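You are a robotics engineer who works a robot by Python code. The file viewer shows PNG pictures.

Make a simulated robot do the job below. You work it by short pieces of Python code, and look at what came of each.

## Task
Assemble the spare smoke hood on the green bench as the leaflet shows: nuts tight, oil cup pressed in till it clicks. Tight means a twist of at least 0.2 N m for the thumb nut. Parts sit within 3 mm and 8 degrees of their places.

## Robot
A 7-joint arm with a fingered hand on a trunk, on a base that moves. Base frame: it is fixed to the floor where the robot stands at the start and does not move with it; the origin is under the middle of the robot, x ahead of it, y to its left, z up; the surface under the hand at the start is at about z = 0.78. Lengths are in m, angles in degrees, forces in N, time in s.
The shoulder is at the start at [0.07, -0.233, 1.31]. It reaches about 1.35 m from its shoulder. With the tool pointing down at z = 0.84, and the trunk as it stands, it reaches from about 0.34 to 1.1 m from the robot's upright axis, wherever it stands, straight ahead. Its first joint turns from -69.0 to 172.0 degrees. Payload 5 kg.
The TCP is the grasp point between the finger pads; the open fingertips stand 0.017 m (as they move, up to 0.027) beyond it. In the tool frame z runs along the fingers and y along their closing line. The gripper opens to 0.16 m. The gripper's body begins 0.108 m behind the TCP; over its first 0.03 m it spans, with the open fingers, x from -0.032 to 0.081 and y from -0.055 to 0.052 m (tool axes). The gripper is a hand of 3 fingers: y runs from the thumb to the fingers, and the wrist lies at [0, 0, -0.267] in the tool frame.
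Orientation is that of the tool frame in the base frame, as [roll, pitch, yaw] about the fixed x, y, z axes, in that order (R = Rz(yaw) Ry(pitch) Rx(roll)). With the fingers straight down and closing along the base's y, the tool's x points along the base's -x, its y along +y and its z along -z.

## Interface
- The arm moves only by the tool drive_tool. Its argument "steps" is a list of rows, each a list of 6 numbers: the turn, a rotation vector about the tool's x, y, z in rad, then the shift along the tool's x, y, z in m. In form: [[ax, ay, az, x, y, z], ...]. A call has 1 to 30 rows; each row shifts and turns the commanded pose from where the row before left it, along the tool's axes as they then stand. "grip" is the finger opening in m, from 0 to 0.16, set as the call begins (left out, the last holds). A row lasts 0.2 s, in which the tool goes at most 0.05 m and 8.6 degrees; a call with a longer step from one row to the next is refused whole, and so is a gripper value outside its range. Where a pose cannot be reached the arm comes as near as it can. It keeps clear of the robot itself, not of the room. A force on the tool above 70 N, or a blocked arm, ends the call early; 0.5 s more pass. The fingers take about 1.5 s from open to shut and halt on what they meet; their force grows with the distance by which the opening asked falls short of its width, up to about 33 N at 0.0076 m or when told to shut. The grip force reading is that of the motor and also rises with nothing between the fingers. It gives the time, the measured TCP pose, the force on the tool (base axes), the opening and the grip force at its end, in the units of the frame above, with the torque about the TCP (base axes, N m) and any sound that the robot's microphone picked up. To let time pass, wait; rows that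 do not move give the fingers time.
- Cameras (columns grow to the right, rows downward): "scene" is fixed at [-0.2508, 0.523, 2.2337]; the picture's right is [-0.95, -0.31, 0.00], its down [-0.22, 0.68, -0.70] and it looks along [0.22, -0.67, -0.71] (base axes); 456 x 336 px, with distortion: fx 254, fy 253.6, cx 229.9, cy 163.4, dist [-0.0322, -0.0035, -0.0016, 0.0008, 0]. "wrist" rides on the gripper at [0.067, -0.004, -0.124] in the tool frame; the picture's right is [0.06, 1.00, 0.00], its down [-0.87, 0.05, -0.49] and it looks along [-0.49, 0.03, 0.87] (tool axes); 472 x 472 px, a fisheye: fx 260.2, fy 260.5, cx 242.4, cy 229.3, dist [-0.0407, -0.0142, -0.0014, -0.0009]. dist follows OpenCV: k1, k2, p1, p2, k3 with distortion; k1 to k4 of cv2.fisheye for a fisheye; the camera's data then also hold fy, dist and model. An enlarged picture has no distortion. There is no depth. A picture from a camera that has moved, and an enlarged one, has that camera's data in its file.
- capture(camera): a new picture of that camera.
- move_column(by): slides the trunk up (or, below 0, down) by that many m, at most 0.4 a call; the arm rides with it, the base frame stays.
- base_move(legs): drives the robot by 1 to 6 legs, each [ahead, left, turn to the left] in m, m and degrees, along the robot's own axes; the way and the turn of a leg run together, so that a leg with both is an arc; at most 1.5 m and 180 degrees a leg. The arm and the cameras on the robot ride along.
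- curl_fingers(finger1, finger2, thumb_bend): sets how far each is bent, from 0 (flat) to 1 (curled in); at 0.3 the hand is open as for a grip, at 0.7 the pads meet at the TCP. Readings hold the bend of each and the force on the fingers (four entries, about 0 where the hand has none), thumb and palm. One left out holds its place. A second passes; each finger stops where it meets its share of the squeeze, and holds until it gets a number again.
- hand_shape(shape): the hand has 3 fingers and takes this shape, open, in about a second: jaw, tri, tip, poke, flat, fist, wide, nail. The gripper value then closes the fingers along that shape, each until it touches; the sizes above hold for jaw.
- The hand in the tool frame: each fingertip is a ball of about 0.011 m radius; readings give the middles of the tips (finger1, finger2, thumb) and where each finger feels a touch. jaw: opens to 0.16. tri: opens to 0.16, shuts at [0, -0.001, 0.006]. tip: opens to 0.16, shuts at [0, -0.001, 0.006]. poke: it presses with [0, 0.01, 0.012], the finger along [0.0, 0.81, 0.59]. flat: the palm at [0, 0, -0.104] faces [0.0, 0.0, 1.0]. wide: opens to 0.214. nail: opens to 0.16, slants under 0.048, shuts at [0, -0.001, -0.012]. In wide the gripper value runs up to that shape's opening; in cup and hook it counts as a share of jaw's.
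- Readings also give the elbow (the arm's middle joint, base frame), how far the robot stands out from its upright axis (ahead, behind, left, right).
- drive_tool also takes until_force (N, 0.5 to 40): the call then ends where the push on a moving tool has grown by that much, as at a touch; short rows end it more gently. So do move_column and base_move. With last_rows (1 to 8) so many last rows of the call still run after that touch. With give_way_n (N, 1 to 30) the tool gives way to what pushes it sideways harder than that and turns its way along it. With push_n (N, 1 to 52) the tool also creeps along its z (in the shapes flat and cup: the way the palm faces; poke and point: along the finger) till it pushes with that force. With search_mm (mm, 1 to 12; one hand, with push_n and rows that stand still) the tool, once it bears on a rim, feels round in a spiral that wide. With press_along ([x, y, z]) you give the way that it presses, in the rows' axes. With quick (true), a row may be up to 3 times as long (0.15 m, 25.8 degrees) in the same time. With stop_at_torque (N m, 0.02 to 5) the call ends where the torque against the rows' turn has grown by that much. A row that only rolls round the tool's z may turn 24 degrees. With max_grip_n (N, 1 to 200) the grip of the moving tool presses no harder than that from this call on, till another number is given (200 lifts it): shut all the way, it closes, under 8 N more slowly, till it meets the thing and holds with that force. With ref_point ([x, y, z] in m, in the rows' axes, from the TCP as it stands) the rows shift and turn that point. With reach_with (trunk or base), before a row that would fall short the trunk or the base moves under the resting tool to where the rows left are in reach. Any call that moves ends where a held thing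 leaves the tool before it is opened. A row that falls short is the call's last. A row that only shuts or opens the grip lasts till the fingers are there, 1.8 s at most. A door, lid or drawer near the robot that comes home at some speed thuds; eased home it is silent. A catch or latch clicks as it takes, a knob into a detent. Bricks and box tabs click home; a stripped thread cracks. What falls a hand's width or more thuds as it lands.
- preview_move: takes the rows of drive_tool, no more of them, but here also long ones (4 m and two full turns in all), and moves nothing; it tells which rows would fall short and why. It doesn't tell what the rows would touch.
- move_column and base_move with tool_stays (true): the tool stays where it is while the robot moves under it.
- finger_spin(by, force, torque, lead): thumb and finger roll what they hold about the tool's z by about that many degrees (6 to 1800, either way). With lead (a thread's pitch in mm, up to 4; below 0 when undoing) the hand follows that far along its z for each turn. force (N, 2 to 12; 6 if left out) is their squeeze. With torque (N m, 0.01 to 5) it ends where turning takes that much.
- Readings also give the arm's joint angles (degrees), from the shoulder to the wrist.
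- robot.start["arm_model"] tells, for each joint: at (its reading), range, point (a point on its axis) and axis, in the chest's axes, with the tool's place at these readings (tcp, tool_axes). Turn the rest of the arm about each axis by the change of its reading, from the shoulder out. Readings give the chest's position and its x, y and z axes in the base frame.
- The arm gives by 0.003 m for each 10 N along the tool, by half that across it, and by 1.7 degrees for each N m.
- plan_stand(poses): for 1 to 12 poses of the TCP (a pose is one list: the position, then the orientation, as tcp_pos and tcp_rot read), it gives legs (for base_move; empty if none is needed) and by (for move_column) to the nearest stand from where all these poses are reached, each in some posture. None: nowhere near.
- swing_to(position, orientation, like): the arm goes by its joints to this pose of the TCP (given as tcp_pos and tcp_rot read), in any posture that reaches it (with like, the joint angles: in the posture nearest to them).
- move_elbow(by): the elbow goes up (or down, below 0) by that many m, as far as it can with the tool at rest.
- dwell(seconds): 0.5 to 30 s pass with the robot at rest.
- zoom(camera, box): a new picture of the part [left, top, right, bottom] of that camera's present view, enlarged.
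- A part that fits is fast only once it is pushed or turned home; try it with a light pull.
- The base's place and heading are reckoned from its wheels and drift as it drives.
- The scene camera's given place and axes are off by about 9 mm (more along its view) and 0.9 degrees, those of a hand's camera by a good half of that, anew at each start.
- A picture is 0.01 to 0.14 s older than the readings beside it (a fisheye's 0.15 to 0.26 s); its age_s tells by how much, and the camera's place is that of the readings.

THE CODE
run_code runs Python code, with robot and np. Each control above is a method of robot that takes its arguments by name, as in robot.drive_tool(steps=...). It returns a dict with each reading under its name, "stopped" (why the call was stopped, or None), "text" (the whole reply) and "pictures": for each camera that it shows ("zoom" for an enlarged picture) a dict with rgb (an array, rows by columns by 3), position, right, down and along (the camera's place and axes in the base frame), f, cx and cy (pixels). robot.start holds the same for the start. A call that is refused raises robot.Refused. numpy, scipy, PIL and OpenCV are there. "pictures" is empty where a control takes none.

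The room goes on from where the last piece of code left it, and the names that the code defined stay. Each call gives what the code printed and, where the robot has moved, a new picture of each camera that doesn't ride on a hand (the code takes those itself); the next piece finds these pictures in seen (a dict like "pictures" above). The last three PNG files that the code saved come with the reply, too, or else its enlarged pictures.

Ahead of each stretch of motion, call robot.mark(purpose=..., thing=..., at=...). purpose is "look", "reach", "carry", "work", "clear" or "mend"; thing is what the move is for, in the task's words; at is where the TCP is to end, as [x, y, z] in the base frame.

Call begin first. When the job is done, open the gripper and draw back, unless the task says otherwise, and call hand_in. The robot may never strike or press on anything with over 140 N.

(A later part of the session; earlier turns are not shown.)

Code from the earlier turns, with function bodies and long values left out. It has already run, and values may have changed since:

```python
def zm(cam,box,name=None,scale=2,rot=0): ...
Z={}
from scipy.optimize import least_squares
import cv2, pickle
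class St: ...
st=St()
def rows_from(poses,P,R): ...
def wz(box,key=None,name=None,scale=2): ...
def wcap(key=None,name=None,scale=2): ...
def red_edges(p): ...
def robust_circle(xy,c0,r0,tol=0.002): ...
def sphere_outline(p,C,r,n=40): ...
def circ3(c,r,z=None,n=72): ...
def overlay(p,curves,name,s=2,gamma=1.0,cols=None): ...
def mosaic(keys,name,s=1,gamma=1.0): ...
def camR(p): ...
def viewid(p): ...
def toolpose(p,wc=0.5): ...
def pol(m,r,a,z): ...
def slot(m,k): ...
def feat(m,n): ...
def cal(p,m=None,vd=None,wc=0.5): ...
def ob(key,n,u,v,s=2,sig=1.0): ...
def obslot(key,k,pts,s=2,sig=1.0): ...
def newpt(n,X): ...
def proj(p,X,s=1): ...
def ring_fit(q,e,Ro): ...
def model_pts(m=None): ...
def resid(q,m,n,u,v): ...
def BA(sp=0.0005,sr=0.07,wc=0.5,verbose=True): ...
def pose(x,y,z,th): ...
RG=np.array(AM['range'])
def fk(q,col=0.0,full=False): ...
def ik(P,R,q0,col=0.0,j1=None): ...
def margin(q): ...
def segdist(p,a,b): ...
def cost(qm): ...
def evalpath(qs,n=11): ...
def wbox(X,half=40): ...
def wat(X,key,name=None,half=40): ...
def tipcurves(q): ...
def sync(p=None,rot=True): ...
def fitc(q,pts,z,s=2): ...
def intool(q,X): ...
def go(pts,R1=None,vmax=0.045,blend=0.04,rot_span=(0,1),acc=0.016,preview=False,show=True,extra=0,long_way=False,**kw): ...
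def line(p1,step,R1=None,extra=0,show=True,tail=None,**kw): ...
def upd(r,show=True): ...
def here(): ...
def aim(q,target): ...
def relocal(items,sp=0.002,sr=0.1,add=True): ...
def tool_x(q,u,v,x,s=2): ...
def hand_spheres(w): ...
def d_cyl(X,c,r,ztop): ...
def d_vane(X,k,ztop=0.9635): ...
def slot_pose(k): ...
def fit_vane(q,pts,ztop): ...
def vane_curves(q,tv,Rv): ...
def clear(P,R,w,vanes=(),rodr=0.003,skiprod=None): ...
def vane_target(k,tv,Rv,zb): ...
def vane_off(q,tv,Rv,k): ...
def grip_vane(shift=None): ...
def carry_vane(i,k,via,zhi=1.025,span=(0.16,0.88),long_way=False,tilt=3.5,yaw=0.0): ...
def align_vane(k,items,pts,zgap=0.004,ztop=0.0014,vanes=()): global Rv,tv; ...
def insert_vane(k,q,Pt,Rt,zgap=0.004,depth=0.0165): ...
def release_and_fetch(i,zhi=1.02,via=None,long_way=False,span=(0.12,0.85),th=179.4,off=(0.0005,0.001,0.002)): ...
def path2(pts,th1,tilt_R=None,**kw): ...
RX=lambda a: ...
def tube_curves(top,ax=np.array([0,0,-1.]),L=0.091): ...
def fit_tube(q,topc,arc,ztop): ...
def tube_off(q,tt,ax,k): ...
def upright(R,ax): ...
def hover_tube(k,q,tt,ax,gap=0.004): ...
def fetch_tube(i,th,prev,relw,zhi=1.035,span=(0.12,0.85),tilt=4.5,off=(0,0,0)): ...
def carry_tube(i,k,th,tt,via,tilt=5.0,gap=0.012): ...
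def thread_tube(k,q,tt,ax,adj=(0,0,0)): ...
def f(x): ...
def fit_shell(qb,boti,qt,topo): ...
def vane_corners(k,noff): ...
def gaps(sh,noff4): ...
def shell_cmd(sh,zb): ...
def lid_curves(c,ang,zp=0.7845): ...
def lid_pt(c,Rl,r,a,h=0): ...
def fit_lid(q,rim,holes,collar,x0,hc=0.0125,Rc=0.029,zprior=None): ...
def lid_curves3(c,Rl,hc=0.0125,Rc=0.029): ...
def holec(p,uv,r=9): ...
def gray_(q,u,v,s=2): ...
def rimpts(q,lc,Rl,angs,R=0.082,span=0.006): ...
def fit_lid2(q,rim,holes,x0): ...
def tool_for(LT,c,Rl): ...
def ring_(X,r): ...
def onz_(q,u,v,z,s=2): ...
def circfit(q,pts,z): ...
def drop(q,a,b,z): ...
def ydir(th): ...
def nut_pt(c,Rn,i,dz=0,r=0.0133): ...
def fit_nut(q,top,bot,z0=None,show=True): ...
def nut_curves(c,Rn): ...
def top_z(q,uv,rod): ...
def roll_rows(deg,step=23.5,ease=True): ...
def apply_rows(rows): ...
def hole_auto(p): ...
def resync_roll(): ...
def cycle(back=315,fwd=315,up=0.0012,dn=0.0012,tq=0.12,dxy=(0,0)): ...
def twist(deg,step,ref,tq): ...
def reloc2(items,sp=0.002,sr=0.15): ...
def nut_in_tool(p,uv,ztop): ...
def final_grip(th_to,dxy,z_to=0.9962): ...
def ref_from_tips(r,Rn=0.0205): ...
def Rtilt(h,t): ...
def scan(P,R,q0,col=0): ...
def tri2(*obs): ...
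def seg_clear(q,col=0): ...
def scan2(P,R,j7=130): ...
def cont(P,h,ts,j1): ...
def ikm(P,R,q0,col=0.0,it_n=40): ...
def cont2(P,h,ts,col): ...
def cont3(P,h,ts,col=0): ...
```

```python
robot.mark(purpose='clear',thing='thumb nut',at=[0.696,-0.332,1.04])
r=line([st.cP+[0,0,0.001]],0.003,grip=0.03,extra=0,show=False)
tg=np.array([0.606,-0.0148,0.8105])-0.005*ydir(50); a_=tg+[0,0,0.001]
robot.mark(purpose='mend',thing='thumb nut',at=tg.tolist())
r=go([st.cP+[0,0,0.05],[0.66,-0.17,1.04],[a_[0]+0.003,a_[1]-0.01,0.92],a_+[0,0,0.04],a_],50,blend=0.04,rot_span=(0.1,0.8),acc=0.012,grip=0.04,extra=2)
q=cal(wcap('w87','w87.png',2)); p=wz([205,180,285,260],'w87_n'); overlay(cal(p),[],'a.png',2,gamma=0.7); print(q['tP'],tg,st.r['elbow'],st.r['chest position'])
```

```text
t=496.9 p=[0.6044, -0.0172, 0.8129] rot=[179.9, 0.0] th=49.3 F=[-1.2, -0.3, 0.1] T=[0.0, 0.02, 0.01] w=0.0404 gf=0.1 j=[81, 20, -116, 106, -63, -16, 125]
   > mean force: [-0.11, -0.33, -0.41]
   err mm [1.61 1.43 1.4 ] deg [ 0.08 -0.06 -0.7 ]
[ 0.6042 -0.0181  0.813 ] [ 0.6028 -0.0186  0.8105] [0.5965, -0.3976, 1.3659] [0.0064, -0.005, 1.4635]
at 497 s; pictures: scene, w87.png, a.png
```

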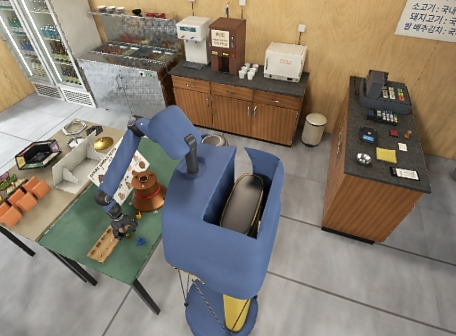

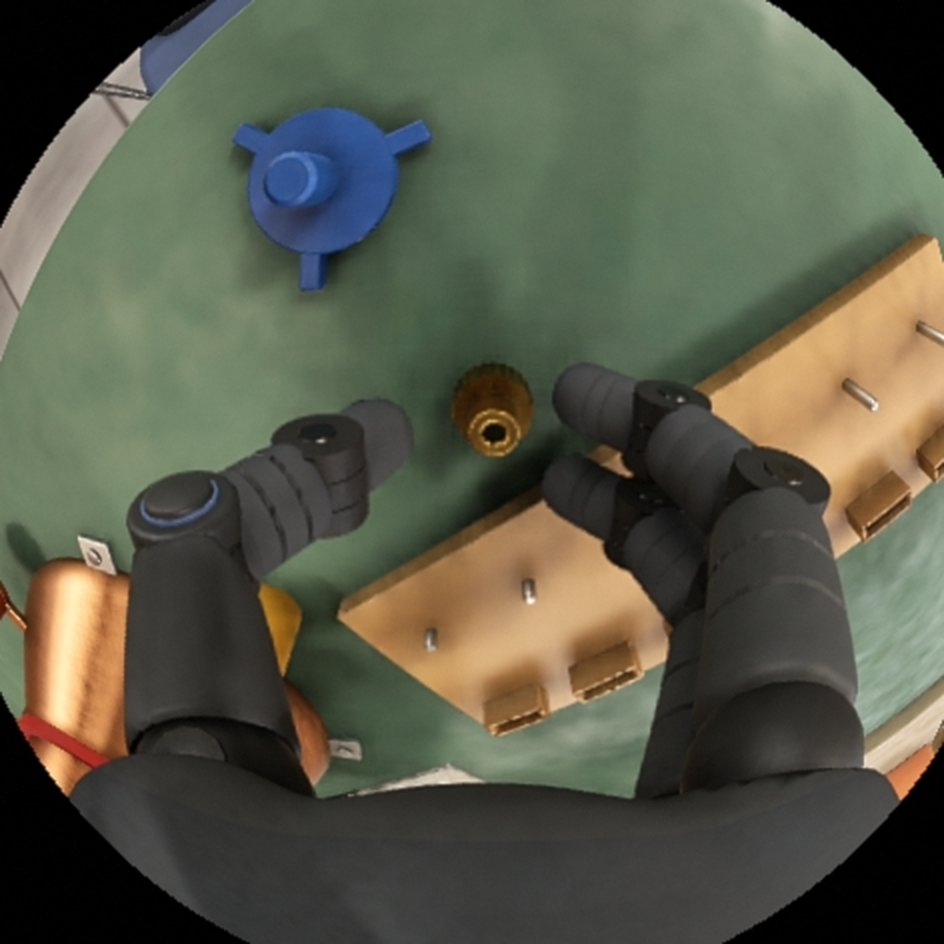

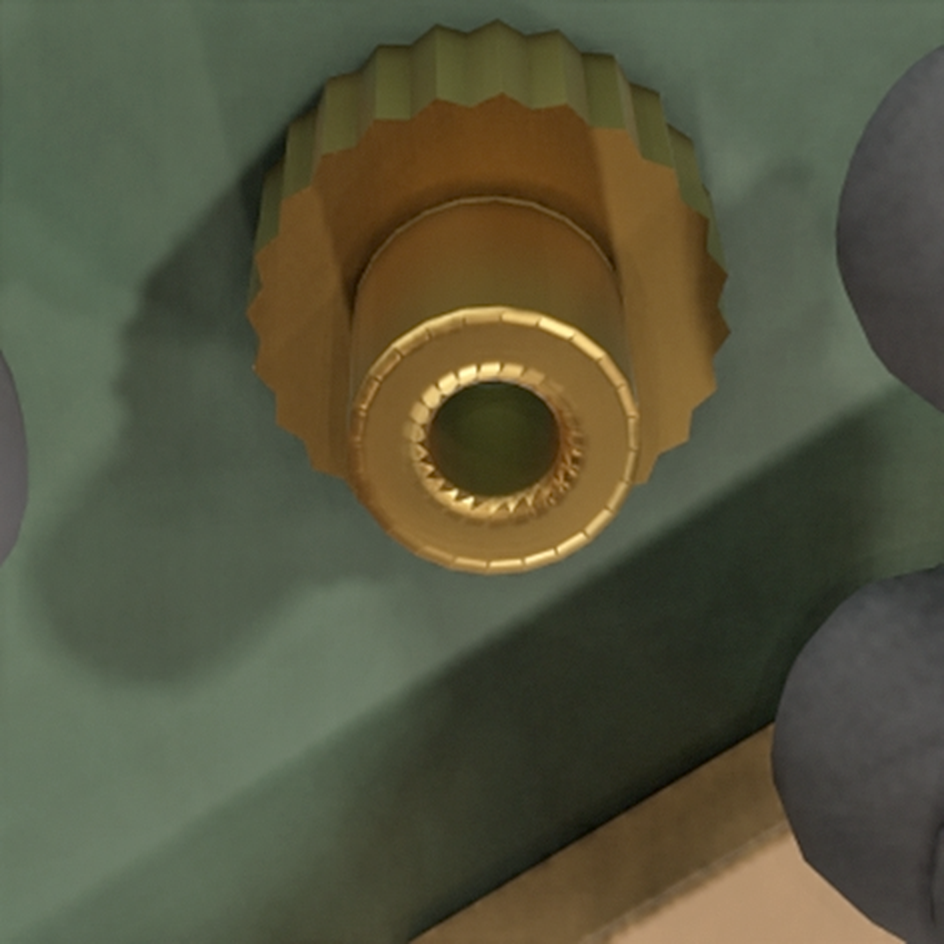

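```python
wz([105,35,225,155],'w87_cap'); wz([410,150,472,215],'w87_pegs')
qn=cal(p); cs,rs=circfit(qn,[(350,440),(640,432),(497,307),(492,574)],0.807); print(cs,rs,qn['tR'].T@(cs-qn['tP']))
ch,rh=circfit(qn,[(503,93),(437,97),(565,103),(728,274),(729,335),(247,314),(253,369),(690,441)],0.792); print(ch,rh)
tg=np.r_[cs[:2],0.8095]-0.005*ydir(50)
r=line([aim(qn,tg)],0.002,extra=0)
r=upd(robot.drive_tool(steps=[[0]*6]*2,grip=0.0,max_grip_n=8)); print(r['fingertips'],r['finger forces'])
q=cal(wcap('w88')); p=wz([205,180,285,260],'w88_n'); overlay(cal(p),[],'a.png',2,gamma=0.7); print(q['tP'])
```

```text
[ 0.6042 -0.0139  0.807 ] 0.007430234638292529 [0.0028 0.0032 0.006 ]
[ 0.6043 -0.014   0.792 ] 0.013318525022317392
t=497.8 p=[0.6008, -0.0183, 0.8079] rot=[179.9, 0.0] th=49.3 F=[-0.6, 0.8, 0.5] T=[0.01, 0.0, 0.01] w=0.0404 gf=0.0 j=[81, 20, -117, 106, -63, -16, 125]
   err mm [ 1.22 -0.07 -0.07] deg [ 0.08 -0.06 -0.7 ]
t=499.9 p=[0.6004, -0.0176, 0.8089] rot=[179.8, 0.0] th=49.3 F=[0.4, 0.9, 1.7] T=[0.07, -0.05, 0.02] w=0.0029 gf=7.4 j=[81, 20, -117, 106, -63, -16, 125]
   > mean force: [-0.03, 0.21, 0.69]
   > touch: [[0.0088, 0.0086, 0.0189], [-0.0085, 0.0108, 0.0162], [0.0004, -0.0033, 0.0083]]
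[[0.0149, 0.0111, 0.0071], [-0.0151, 0.0144, 0.0071], [-0.0003, -0.0121, 0.0045]] [4.2, 3.7, 0.0, 0.0, 6.9, 0.1]
[ 0.6015 -0.0179  0.8091]
at 500 s; pictures: scene, a.png
```

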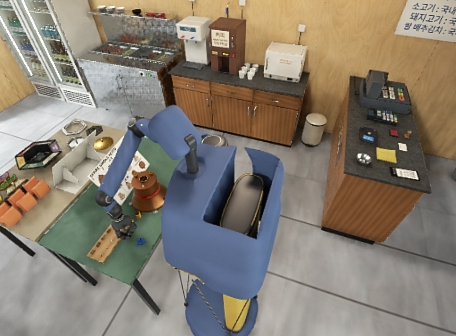

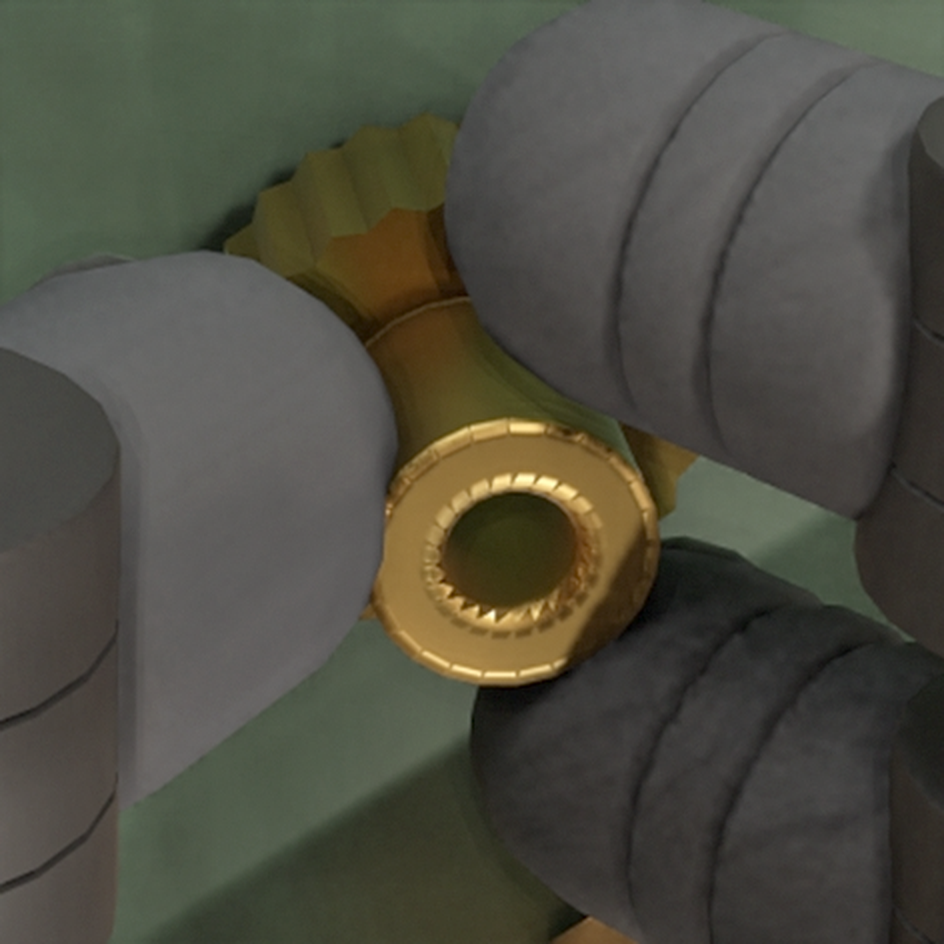

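```python
r=go([st.cP+[0,0,0.012]],vmax=0.005,acc=0.003,extra=2); print(r['fingertips'],r['finger forces'])
q=cal(wcap('w89')); p=wz([205,180,285,260],'w89_n'); overlay(cal(p),[],'a.png',2,gamma=0.7); print(q['tP'])
```

```text
t=501.3 p=[0.6015, -0.0171, 0.8196] rot=[179.9, 0.0] th=49.3 F=[0.6, -0.3, -0.6] T=[0.01, -0.02, -0.01] w=0.0029 gf=8.1 j=[82, 20, -116, 107, -64, -16, 125]
   > mean force: [0.07, 0.09, -0.41]
   > touch: [[0.0095, 0.0093, 0.0187], [-0.0091, 0.0117, 0.0163], [0.0, -0.0041, 0.0086]]
   err mm [ 1.92  1.13 -0.37] deg [ 0.08 -0.06 -0.7 ]
[[0.0149, 0.0111, 0.0071], [-0.0151, 0.0144, 0.0071], [-0.0003, -0.0121, 0.0045]] [4.7, 3.9, 0.0, 0.1, 7.2, 0.0]
[ 0.6024 -0.0168  0.8199]
at 501 s; pictures: scene, a.png
```

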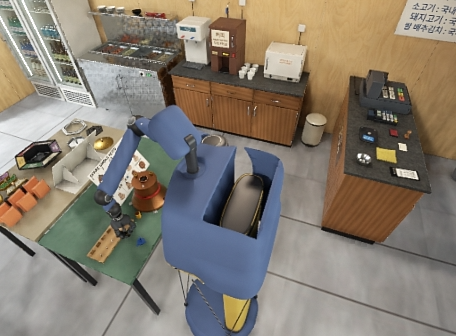

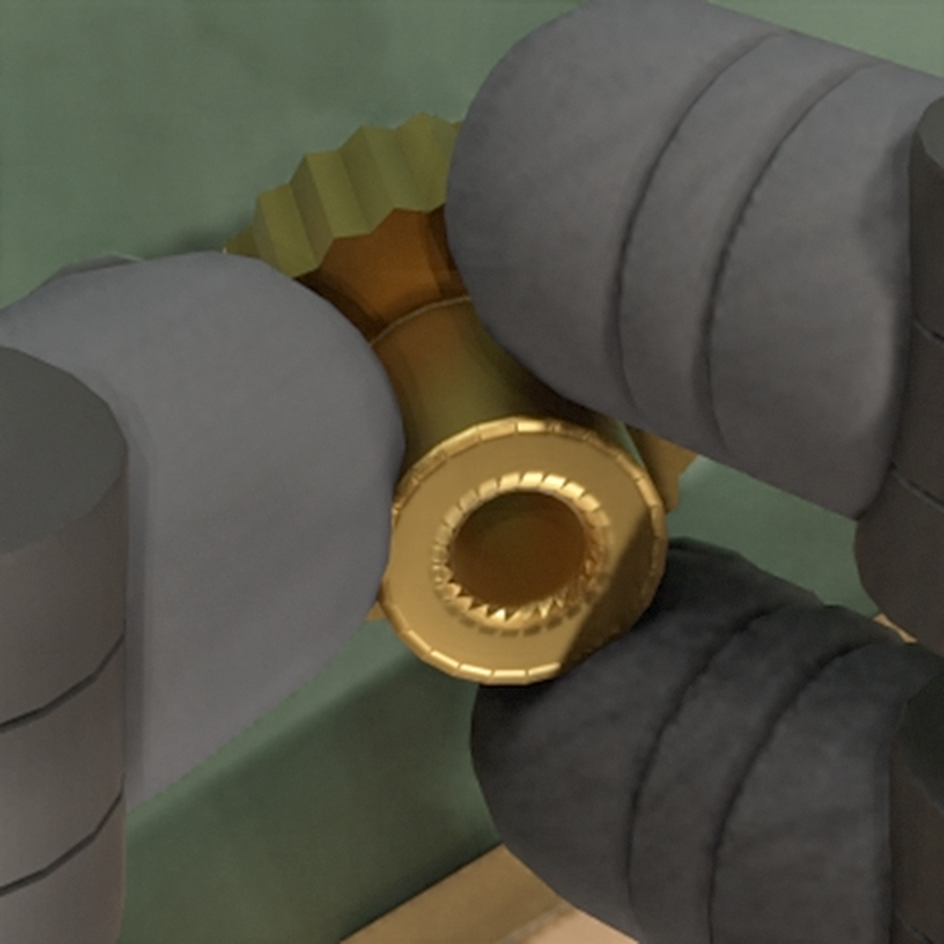

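```python
def selfmotion(P,R,q0,col=0):
    q0=ikm(P,R,q0,col); out=[]
    for sg in(1,-1):
        q=q0.copy(); nprev=None
        for i in range(40):
            p,r,pts,axs=fk(q,col,True); J=np.r_[np.cross(axs,p-pts).T,0.3*axs.T]; n=np.linalg.svd(J)[2][-1]
            if nprev is None: n=n*np.sign(n[0])*sg
            elif n@nprev<0: n=-n
            nprev=n; q=ik(P,R,q+n*14,col)
            if q is None or margin(q)<-2: break
            out.append(q.copy())
    return sorted(out+[q0],key=lambda q:q[2])
SP=np.array([0.555,0.12,0.809])
qs=np.array(st.r['joint angles'])
for P,h,t in((SP,140,70),(SP,145,70),(np.array([0.675,0.154,0.822]),140,76),(np.array([0.675,0.154,0.822]),135,76)):
    print(P,h,t)
    for q_ in selfmotion(P,Rtilt(h,t),[68,12,-115,66,-48,56,98]): print('   ',np.round(q_).astype(int).tolist(),*seg_clear(q_))
```

```text
[0.555 0.12  0.809] 140 70
    [79, 10, -145, 75, 16, 61, 142] {'hood': 0.059, 'bench': 0.042, 'leaf': 0.113} [0.61, -0.31, 1.32]
    [77, 12, -140, 76, 5, 62, 134] {'hood': 0.061, 'bench': 0.042, 'leaf': 0.118} [0.61, -0.32, 1.31]
    [76, 13, -135, 76, -5, 62, 127] {'hood': 0.064, 'bench': 0.042, 'leaf': 0.122} [0.6, -0.34, 1.3]
    [74, 15, -129, 75, -16, 61, 120] {'hood': 0.066, 'bench': 0.042, 'leaf': 0.124} [0.6, -0.35, 1.29]
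    [72, 16, -124, 75, -26, 60, 113] {'hood': 0.065, 'bench': 0.042, 'leaf': 0.126} [0.59, -0.35, 1.27]
    [69, 17, -118, 73, -36, 59, 106] {'hood': 0.063, 'bench': 0.042, 'leaf': 0.126} [0.58, -0.36, 1.25]
    [67, 17, -112, 72, -46, 57, 100] {'hood': 0.06, 'bench': 0.042, 'leaf': 0.125} [0.57, -0.36, 1.23]
    [64, 17, -106, 70, -56, 54, 93] {'hood': 0.052, 'bench': 0.042, 'leaf': 0.122} [0.56, -0.36, 1.21]
    [60, 17, -99, 68, -65, 50, 87] {'hood': 0.043, 'bench': 0.042, 'leaf': 0.117} [0.55, -0.36, 1.19]
    [57, 16, -91, 65, -74, 46, 82] {'hood': 0.033, 'bench': 0.042, 'leaf': 0.111} [0.53, -0.35, 1.16]
    [53, 16, -83, 63, -81, 40, 78] {'hood': 0.019, 'bench': 0.042, 'leaf': 0.102} [0.52, -0.35, 1.14]
[0.555 0.12  0.809] 145 70
    [79, 7, -146, 73, 14, 66, 140] {'hood': 0.079, 'bench': 0.042, 'leaf': 0.115} [0.62, -0.28, 1.32]
    [78, 9, -142, 73, 4, 66, 132] {'hood': 0.083, 'bench': 0.042, 'leaf': 0.121} [0.61, -0.3, 1.32]
    [77, 10, -137, 73, -7, 66, 125] {'hood': 0.087, 'bench': 0.042, 'leaf': 0.127} [0.61, -0.31, 1.31]
    [75, 11, -132, 73, -18, 66, 117] {'hood': 0.088, 'bench': 0.042, 'leaf': 0.131} [0.6, -0.31, 1.3]
    [73, 12, -127, 72, -28, 65, 110] {'hood': 0.089, 'bench': 0.042, 'leaf': 0.135} [0.6, -0.32, 1.28]
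    [71, 13, -122, 70, -38, 63, 102] {'hood': 0.089, 'bench': 0.042, 'leaf': 0.137} [0.59, -0.32, 1.27]
    [69, 13, -117, 68, -49, 61, 95] {'hood': 0.085, 'bench': 0.042, 'leaf': 0.136} [0.58, -0.33, 1.25]
    [66, 13, -111, 66, -58, 59, 88] {'hood': 0.08, 'bench': 0.042, 'leaf': 0.134} [0.58, -0.32, 1.23]
    [63, 13, -105, 64, -68, 55, 82] {'hood': 0.071, 'bench': 0.042, 'leaf': 0.13} [0.56, -0.32, 1.21]
    [60, 13, -98, 61, -76, 50, 76] {'hood': 0.06, 'bench': 0.042, 'leaf': 0.125} [0.55, -0.32, 1.18]
    [57, 12, -90, 58, -84, 44, 72] {'hood': 0.048, 'bench': 0.042, 'leaf': 0.117} [0.54, -0.31, 1.16]
[0.675 0.154 0.822] 140 76
    [66, -10, -143, 24, -74, 105, 63] {'hood': 0.178, 'bench': 0.039, 'leaf': 0.164} [0.56, -0.11, 1.21]
    [66, 4, -137, 43, 44, 84, 174] {'hood': 0.054, 'bench': 0.039, 'leaf': 0.052} [0.58, -0.24, 1.21]
    [68, 5, -136, 46, 34, 83, 165] {'hood': 0.062, 'bench': 0.039, 'leaf': 0.057} [0.58, -0.25, 1.23]
    [69, 5, -135, 48, 24, 83, 156] {'hood': 0.07, 'bench': 0.039, 'leaf': 0.064} [0.59, -0.26, 1.24]
    [67, -8, -135, 28, -70, 98, 68] {'hood': 0.167, 'bench': 0.039, 'leaf': 0.157} [0.57, -0.13, 1.22]
    [70, 6, -133, 49, 14, 82, 147] {'hood': 0.079, 'bench': 0.039, 'leaf': 0.072} [0.59, -0.26, 1.24]
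    [70, 6, -131, 50, 3, 82, 138] {'hood': 0.088, 'bench': 0.039, 'leaf': 0.079} [0.59, -0.26, 1.25]
    [70, 5, -129, 50, -8, 82, 129] {'hood': 0.097, 'bench': 0.039, 'leaf': 0.087} [0.59, -0.26, 1.25]
    [68, -4, -129, 32, -65, 91, 75] {'hood': 0.155, 'bench': 0.039, 'leaf': 0.143} [0.58, -0.16, 1.23]
    [70, 5, -127, 49, -18, 83, 120] {'hood': 0.106, 'bench': 0.039, 'leaf': 0.094} [0.59, -0.25, 1.25]
    [70, 4, -125, 47, -28, 83, 111] {'hood': 0.114, 'bench': 0.039, 'leaf': 0.103} [0.59, -0.24, 1.25]
    [68, -2, -125, 37, -57, 87, 84] {'hood': 0.143, 'bench': 0.039, 'leaf': 0.131} [0.58, -0.19, 1.23]
    [69, 3, -124, 45, -38, 84, 102] {'hood': 0.123, 'bench': 0.039, 'leaf': 0.111} [0.59, -0.23, 1.24]
    [69, 1, -124, 41, -48, 85, 93] {'hood': 0.133, 'bench': 0.039, 'leaf': 0.12} [0.59, -0.21, 1.24]
[0.675 0.154 0.822] 135 76
    [65, -11, -143, 22, -85, 108, 53] {'hood': 0.171, 'bench': 0.039, 'leaf': 0.152} [0.56, -0.11, 1.2]
    [69, 6, -138, 49, 41, 77, 171] {'hood': 0.045, 'bench': 0.039, 'leaf': 0.042} [0.58, -0.27, 1.23]
    [69, 7, -136, 51, 31, 77, 162] {'hood': 0.051, 'bench': 0.039, 'leaf': 0.049} [0.59, -0.27, 1.24]
    [65, -8, -134, 24, -84, 99, 56] {'hood': 0.162, 'bench': 0.039, 'leaf': 0.152} [0.56, -0.12, 1.21]
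    [70, 8, -134, 53, 21, 77, 153] {'hood': 0.058, 'bench': 0.039, 'leaf': 0.056} [0.59, -0.28, 1.25]
    [70, 9, -131, 54, 10, 77, 145] {'hood': 0.065, 'bench': 0.039, 'leaf': 0.063} [0.59, -0.29, 1.25]
    [70, 9, -128, 54, -1, 77, 136] {'hood': 0.072, 'bench': 0.039, 'leaf': 0.071} [0.59, -0.29, 1.25]
    [65, -5, -125, 27, -81, 91, 61] {'hood': 0.15, 'bench': 0.039, 'leaf': 0.14} [0.57, -0.15, 1.21]
    [69, 9, -125, 54, -11, 77, 127] {'hood': 0.079, 'bench': 0.039, 'leaf': 0.078} [0.59, -0.29, 1.25]
    [69, 9, -122, 53, -22, 77, 119] {'hood': 0.086, 'bench': 0.039, 'leaf': 0.083} [0.59, -0.28, 1.24]
    [68, 8, -119, 51, -32, 77, 110] {'hood': 0.093, 'bench': 0.039, 'leaf': 0.088} [0.59, -0.28, 1.24]
    [65, -2, -119, 31, -77, 84, 67] {'hood': 0.136, 'bench': 0.039, 'leaf': 0.126} [0.57, -0.17, 1.21]
    [67, 7, -117, 49, -42, 77, 101] {'hood': 0.098, 'bench': 0.039, 'leaf': 0.094} [0.58, -0.26, 1.23]
    [67, 5, -115, 45, -52, 77, 92] {'hood': 0.105, 'bench': 0.039, 'leaf': 0.1} [0.58, -0.25, 1.23]
    [65, 1, -115, 36, -70, 79, 75] {'hood': 0.122, 'bench': 0.039, 'leaf': 0.114} [0.58, -0.2, 1.22]
    [66, 3, -114, 41, -62, 77, 83] {'hood': 0.113, 'bench': 0.039, 'leaf': 0.106} [0.58, -0.23, 1.22]
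at 501 s; pictures: none, as the robot has not moved
```

```python
robot.mark(purpose='mend',thing='thumb nut',at=SP.tolist())
r=go([st.cP+[-0.008,0.025,0.018],SP+[0.006,-0.02,0.028],SP+[0,0,0.008]],Rtilt(143,70),vmax=0.025,acc=0.008,blend=0.02,rot_span=(0.05,0.95))
print(r['fingertips'],r['finger forces'],seg_clear(np.array(r['joint angles'])))
r=line([st.cP+[0,0,-0.016]],0.003,until_force=1.5); print(r['finger forces'])
q=cal(wcap('w90','w90.png',2)); p=wz([195,160,295,260],'w90_n'); overlay(cal(p),[],'a.png',2,gamma=0.7); print(q['tP'])
```

```text
t=504.4 p=[0.5587, 0.12, 0.8177] rot=[-179.3, -70.1] th=52.5 F=[-0.6, 0.9, -0.6] T=[0.03, 0.02, 0.03] w=0.0027 gf=8.2 j=[65, 15, -108, 69, -57, 56, 92]
   > touch: [[0.0094, 0.0088, 0.0169], [-0.0091, 0.0101, 0.0135], [0.0008, -0.0043, 0.0091]]
   err mm [3.7 0.  0.7] deg [-0.13  0.22 -0.54]
[[0.0149, 0.0111, 0.0071], [-0.0151, 0.0144, 0.0071], [-0.0003, -0.0121, 0.0045]] [3.6, 3.6, 0.0, 0.0, 5.9, 0.1] ({'hood': 0.075, 'bench': 0.053, 'leaf': 0.133}, [0.57, -0.34, 1.23])
t=506.1 p=[0.5597, 0.1205, 0.8067] rot=[-179.4, -70.0] th=52.5 F=[0.2, 0.1, 1.0] T=[0.03, -0.03, -0.01] w=0.0028 gf=8.0 j=[65, 15, -109, 67, -57, 56, 91]
   > touch: [[0.009, 0.0082, 0.017], [-0.0132, 0.0112, 0.0151], [-0.0001, -0.0045, 0.0091]]
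   > stopped in row 6: touch
   err mm [ 4.7  0.5 -0. ] deg [-0.16  0.13 -0.54]
[3.8, 5.9, 0.1, 0.0, 6.7, 0.1]
[0.5591 0.1212 0.8063]
at 506 s; pictures: scene, w90.png, a.png
```

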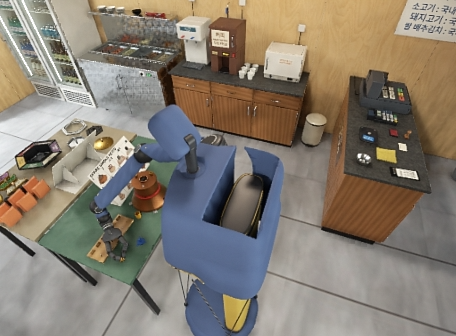

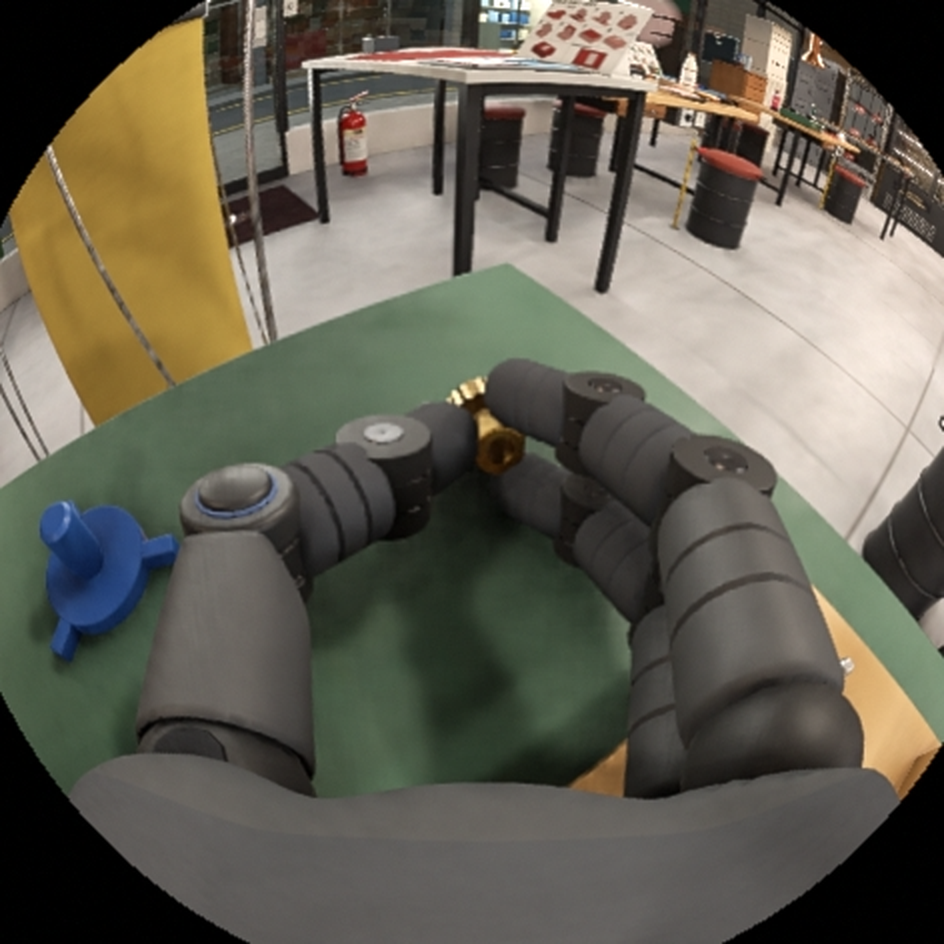

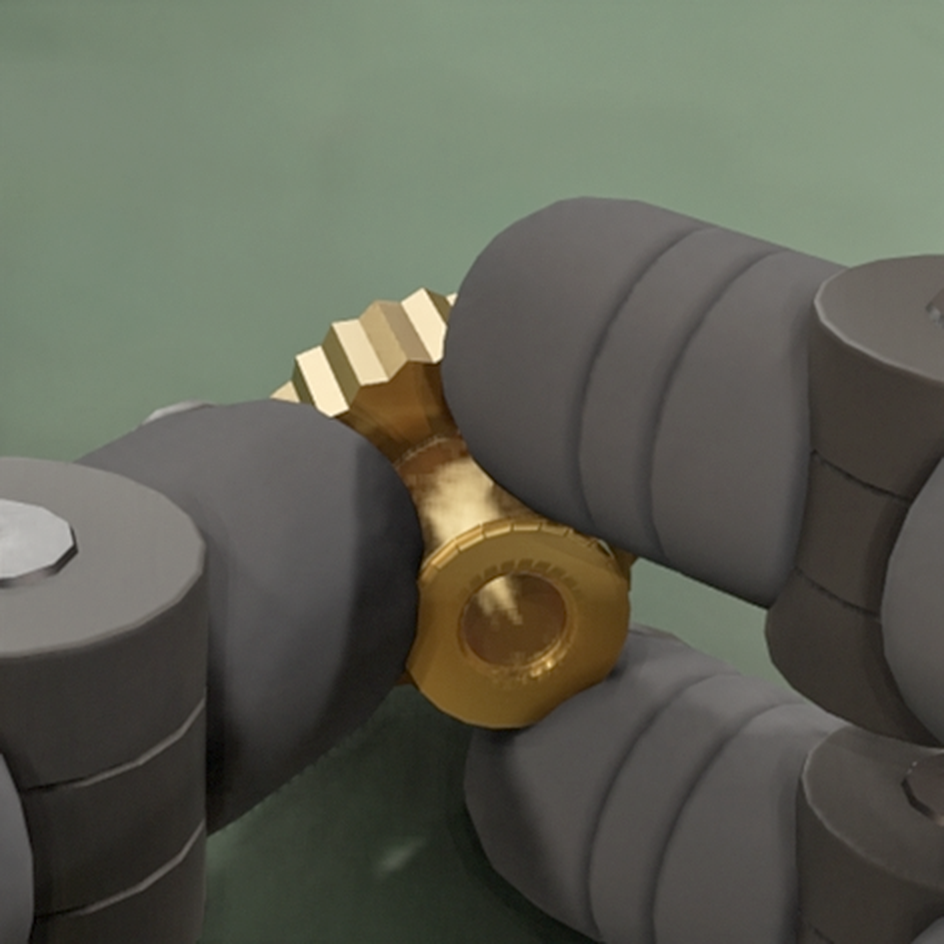

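```python
r=line([st.cP+[0,0,0.0004]],0.003,grip=0.024,extra=3); print(r['finger forces'])
q=cal(wcap('w91')); p=wz([195,160,295,260],'w91_n'); overlay(cal(p),[],'a.png',2,gamma=0.7); print(q['tP'])
```

```text
t=507.8 p=[0.559, 0.1207, 0.8075] rot=[-179.4, -69.9] th=52.5 F=[0.4, -0.1, 0.6] T=[0.02, 0.04, 0.0] w=0.0227 gf=0.2 j=[65, 15, -108, 68, -57, 56, 91]
   > mean force: [-0.03, -0.12, 0.16]
   err mm [4.  0.7 0.4] deg [-0.22  0.05 -0.54]
[0.0, 0.2, 0.1, 0.0, 0.0, 0.0]
[0.5588 0.1215 0.8069]
at 508 s; pictures: scene, a.png
```

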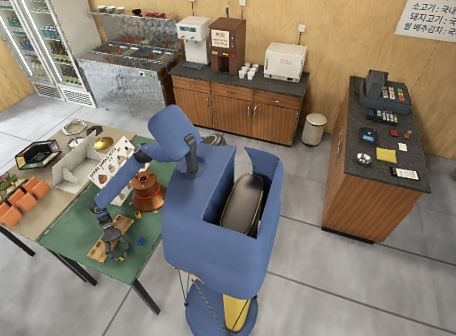

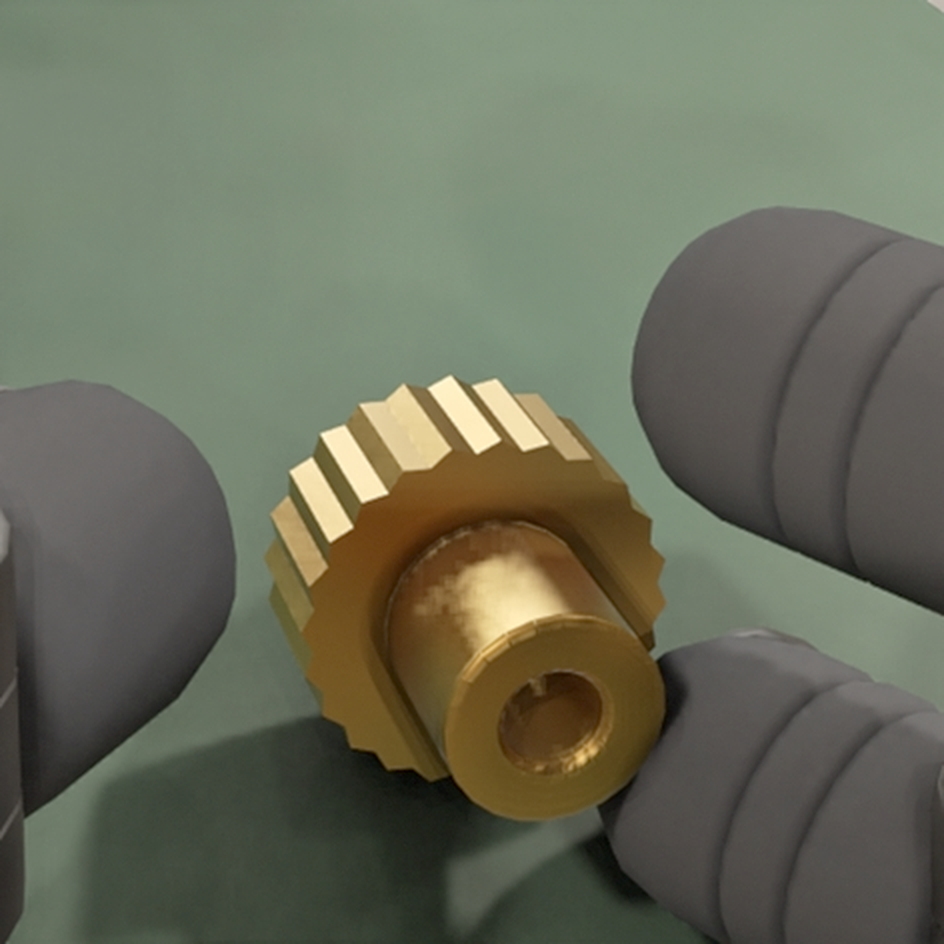

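```python
r=line([st.cP+[0,0,0.0003]],0.003,grip=0.046,extra=3); print(r['finger forces'])
q=cal(wcap('w92')); p=wz([195,160,295,260],'w92_n'); overlay(cal(p),[],'a.png',2,gamma=0.7); print(q['tP'])
```

```text
t=509.2 p=[0.559, 0.1207, 0.8075] rot=[-179.4, -69.9] th=52.5 F=[0.7, 0.5, -1.1] T=[0.0, -0.03, 0.03] w=0.044 gf=0.0 j=[65, 15, -108, 68, -57, 56, 91]
   > mean force: [-0.4, 0.09, -0.01]
   err mm [4.  0.7 0.1] deg [-0.22  0.05 -0.54]
[0.0, 0.0, 0.0, 0.0, 0.1, 0.0]
[0.5587 0.1215 0.8069]
at 509 s; pictures: scene, a.png
```

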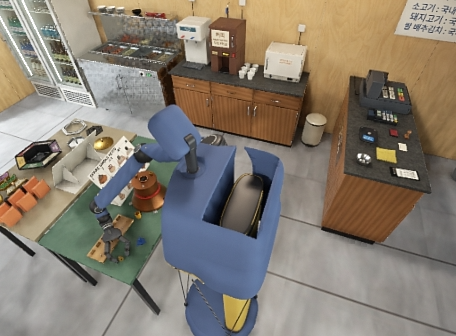

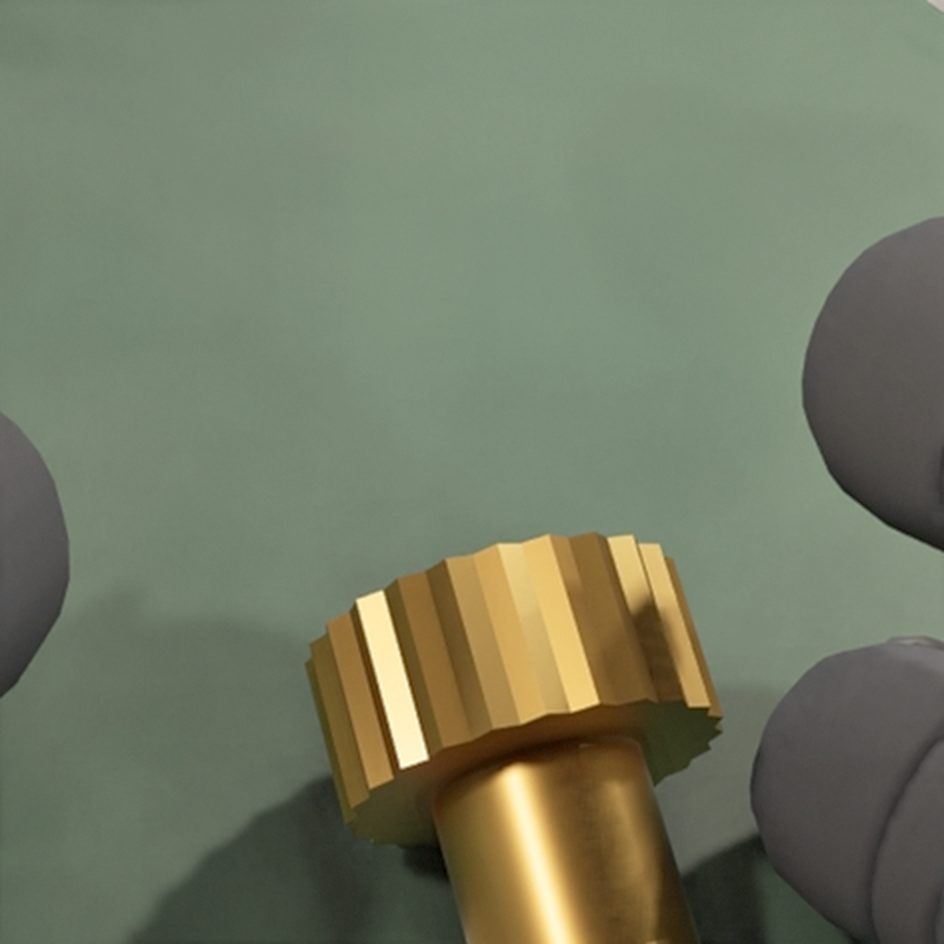

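```python
q=cal(wcap('w93','w93.png',2)); p=wz([205,205,295,295],'w93_n'); overlay(cal(p),[],'a.png',2,gamma=0.7)
zm('scene',[108,245,128,263],'s.png',2)
```

```text
at 509 s; pictures: w93.png, a.png, s.png
```

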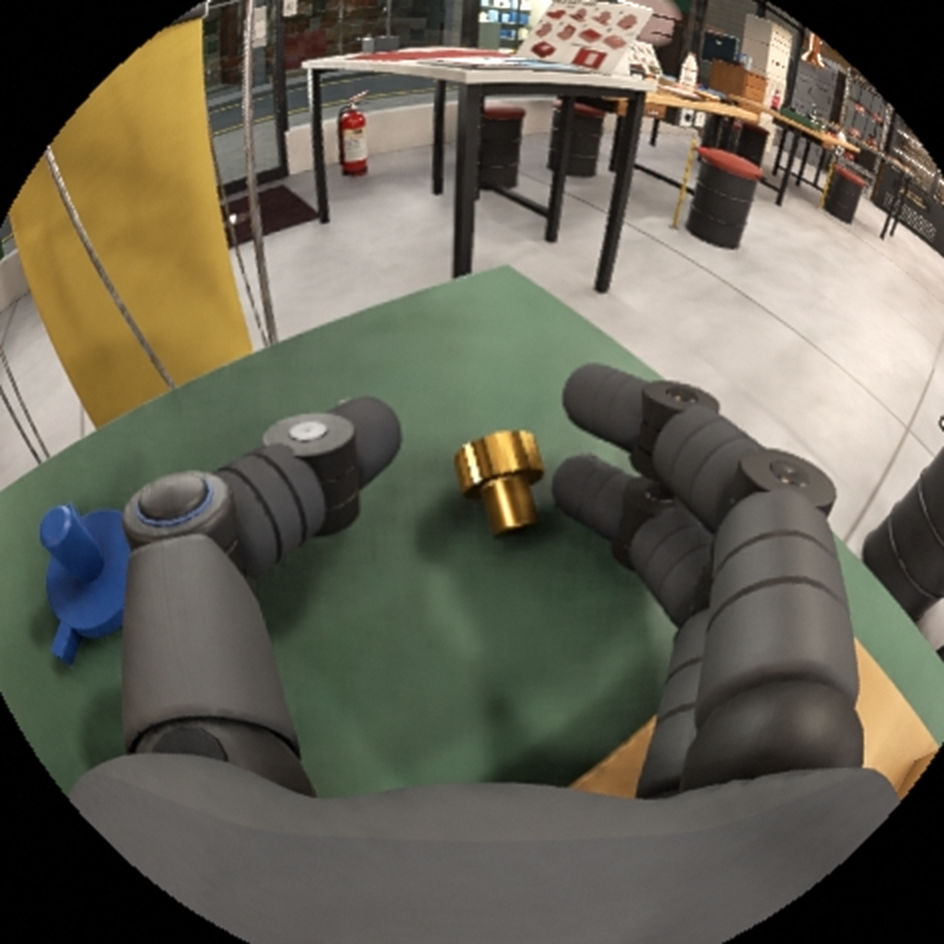

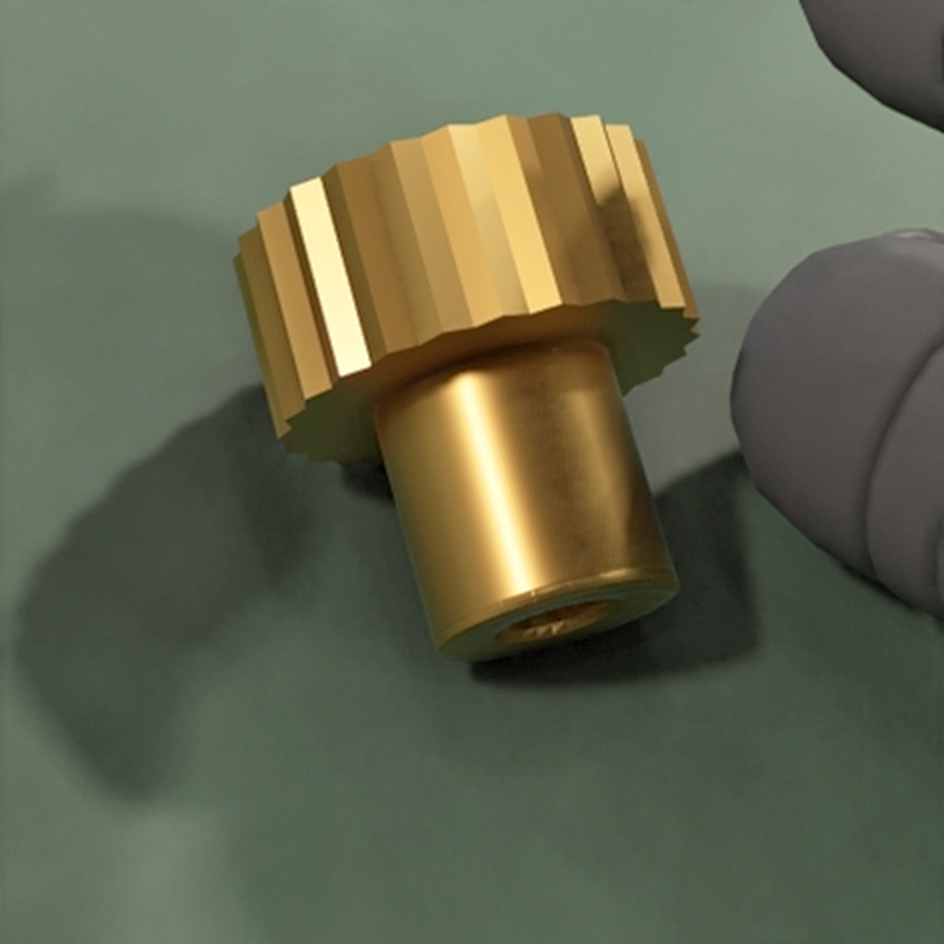

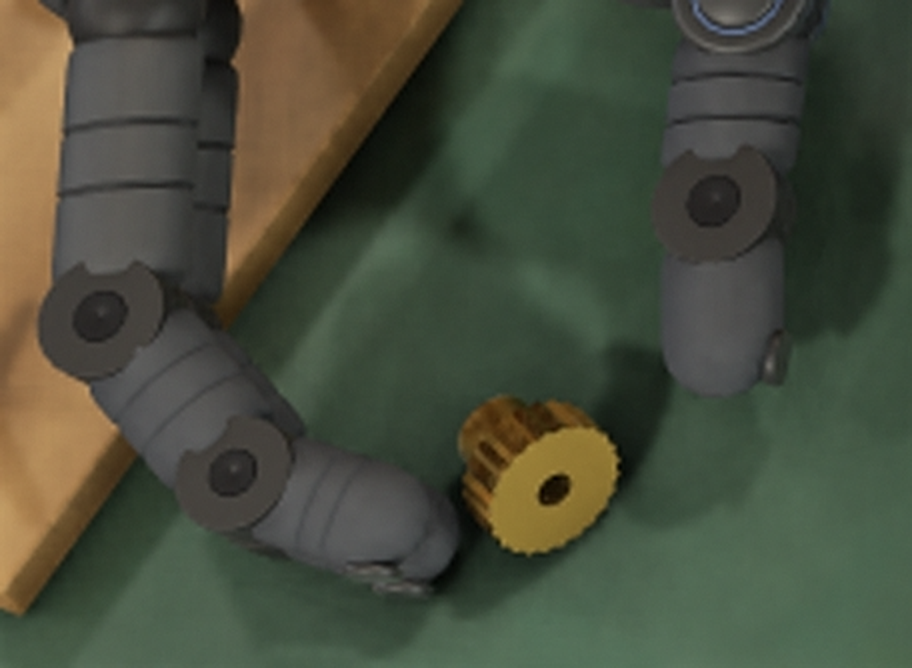

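```python
qn=cal(Z['w93_n'])
def lying(x):
    h,tl=x[3],x[4]; up=np.array([np.cos(h)*np.cos(tl),np.sin(h)*np.cos(tl),np.sin(tl)])
    side=np.array([-np.sin(h),np.cos(h),0]); Rn=np.c_[side,np.cross(up,side),up]
    return np.array(x[:3]),Rn
def fit_lying(q,end_uv,under_uv,top_uv,x0):
    def f(x):
        c,Rn=lying(x); up=Rn[:,2]; r=[]
        for u,uv,w in((0.027,end_uv,1.5),(0.012,under_uv,4),(0,top_uv,4)):
            if uv is not None: r+=list((proj(q,c-up*u,2)[0]-uv)/w)
        r+=[((c-up*0.012)[2]-0.0131*np.cos(x[4])-0.78)/0.0004,((c-up*0.0267)[2]-0.0074*np.cos(x[4])-0.78)/0.0004]
        return np.array(r)
    s=least_squares(f,x0,x_scale=[1e-3]*3+[0.02]*2); print(np.round(s.x[:3],4),np.degrees(s.x[3:]),np.round(s.fun,1)); return s.x
xl=fit_lying(qn,(553,621),(489,378),(439,200),[0.54,0.13,0.796,2.7,0.35])
cL,RL=lying(xl); overlay(qn,nut_curves(cL,RL),'a.png',2,gamma=0.7); print(qn['tP'])
```

```text
[0.5525 0.1313 0.7967] [159.7866  21.5062] [-0.  -0.2 -0.1  0.9  0.1 -0.2  0.2 -0.1]
[0.5587 0.1215 0.8069]
at 509 s; pictures: a.png
```

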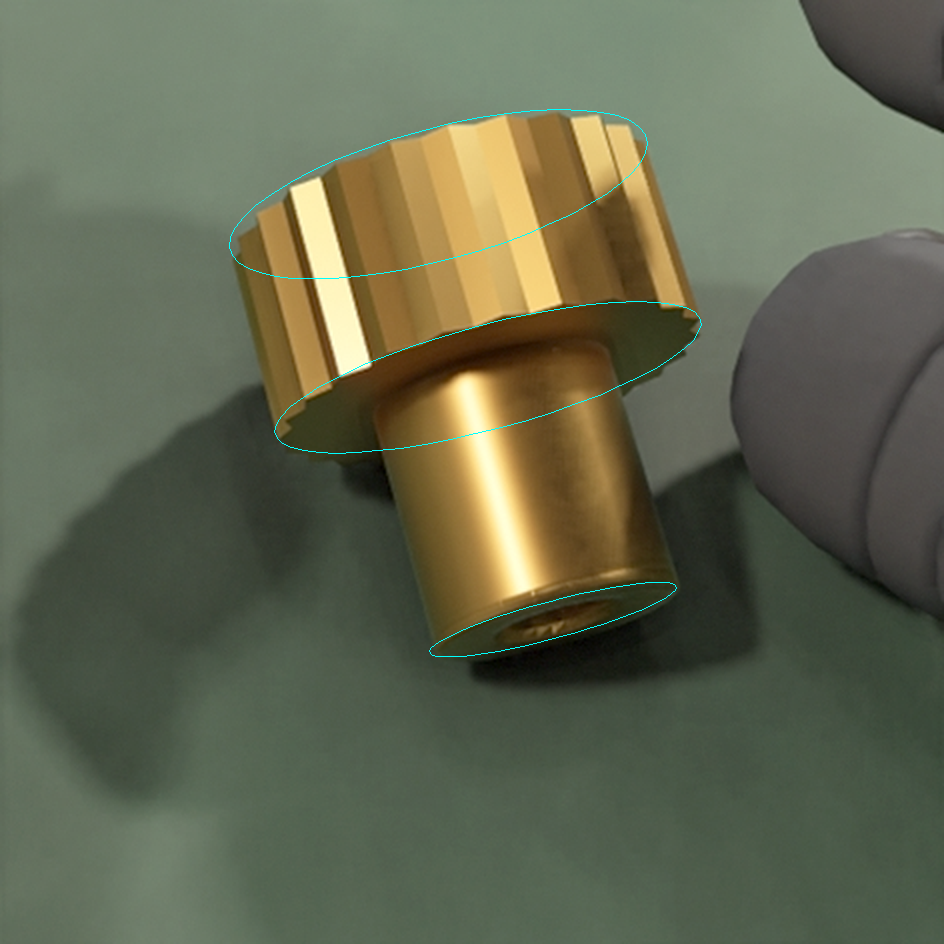

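```python
def grip_target(xl,s=0.0086,l=-0.002,z=0.7987):
    hd=xl[3]; sh=-np.array([np.cos(hd),np.sin(hd),0]); lh=np.array([np.sin(hd),-np.cos(hd),0])
    return np.r_[xl[:2],z]+sh*s+lh*l
tg=grip_target(xl); print(tg)
robot.mark(purpose='mend',thing='thumb nut',at=tg.tolist())
a_=aim(qn,tg+[0,0,0.009])+[0.002,0,0]
r=go([(st.cP+a_)/2+[0,0,0.01],a_],Rtilt(152,0),vmax=0.02,acc=0.008,blend=0.01,rot_span=(0.03,0.97),extra=2)
q=cal(wcap('w94','w94.png',2)); p=wz([200,165,290,255],'w94_n'); overlay(cal(p),nut_curves(cL,RL),'a.png',2,gamma=0.7); print(q['tP'])
```

```text
[0.5599 0.1265 0.7987]
t=512.8 p=[0.5625, 0.1244, 0.806] rot=[-179.7, -0.2] th=61.7 F=[-0.4, -0.1, -0.1] T=[-0.02, 0.0, 0.0] w=0.0445 gf=0.1 j=[79, 6, -116, 100, -66, -15, 123]
   > mean force: [-0.05, 0.15, -0.06]
   err mm [ 4.33 -0.56 -2.15] deg [-0.17  0.32 -0.3 ]
[0.5627 0.1252 0.8069]
at 513 s; pictures: scene, w94.png, a.png
```

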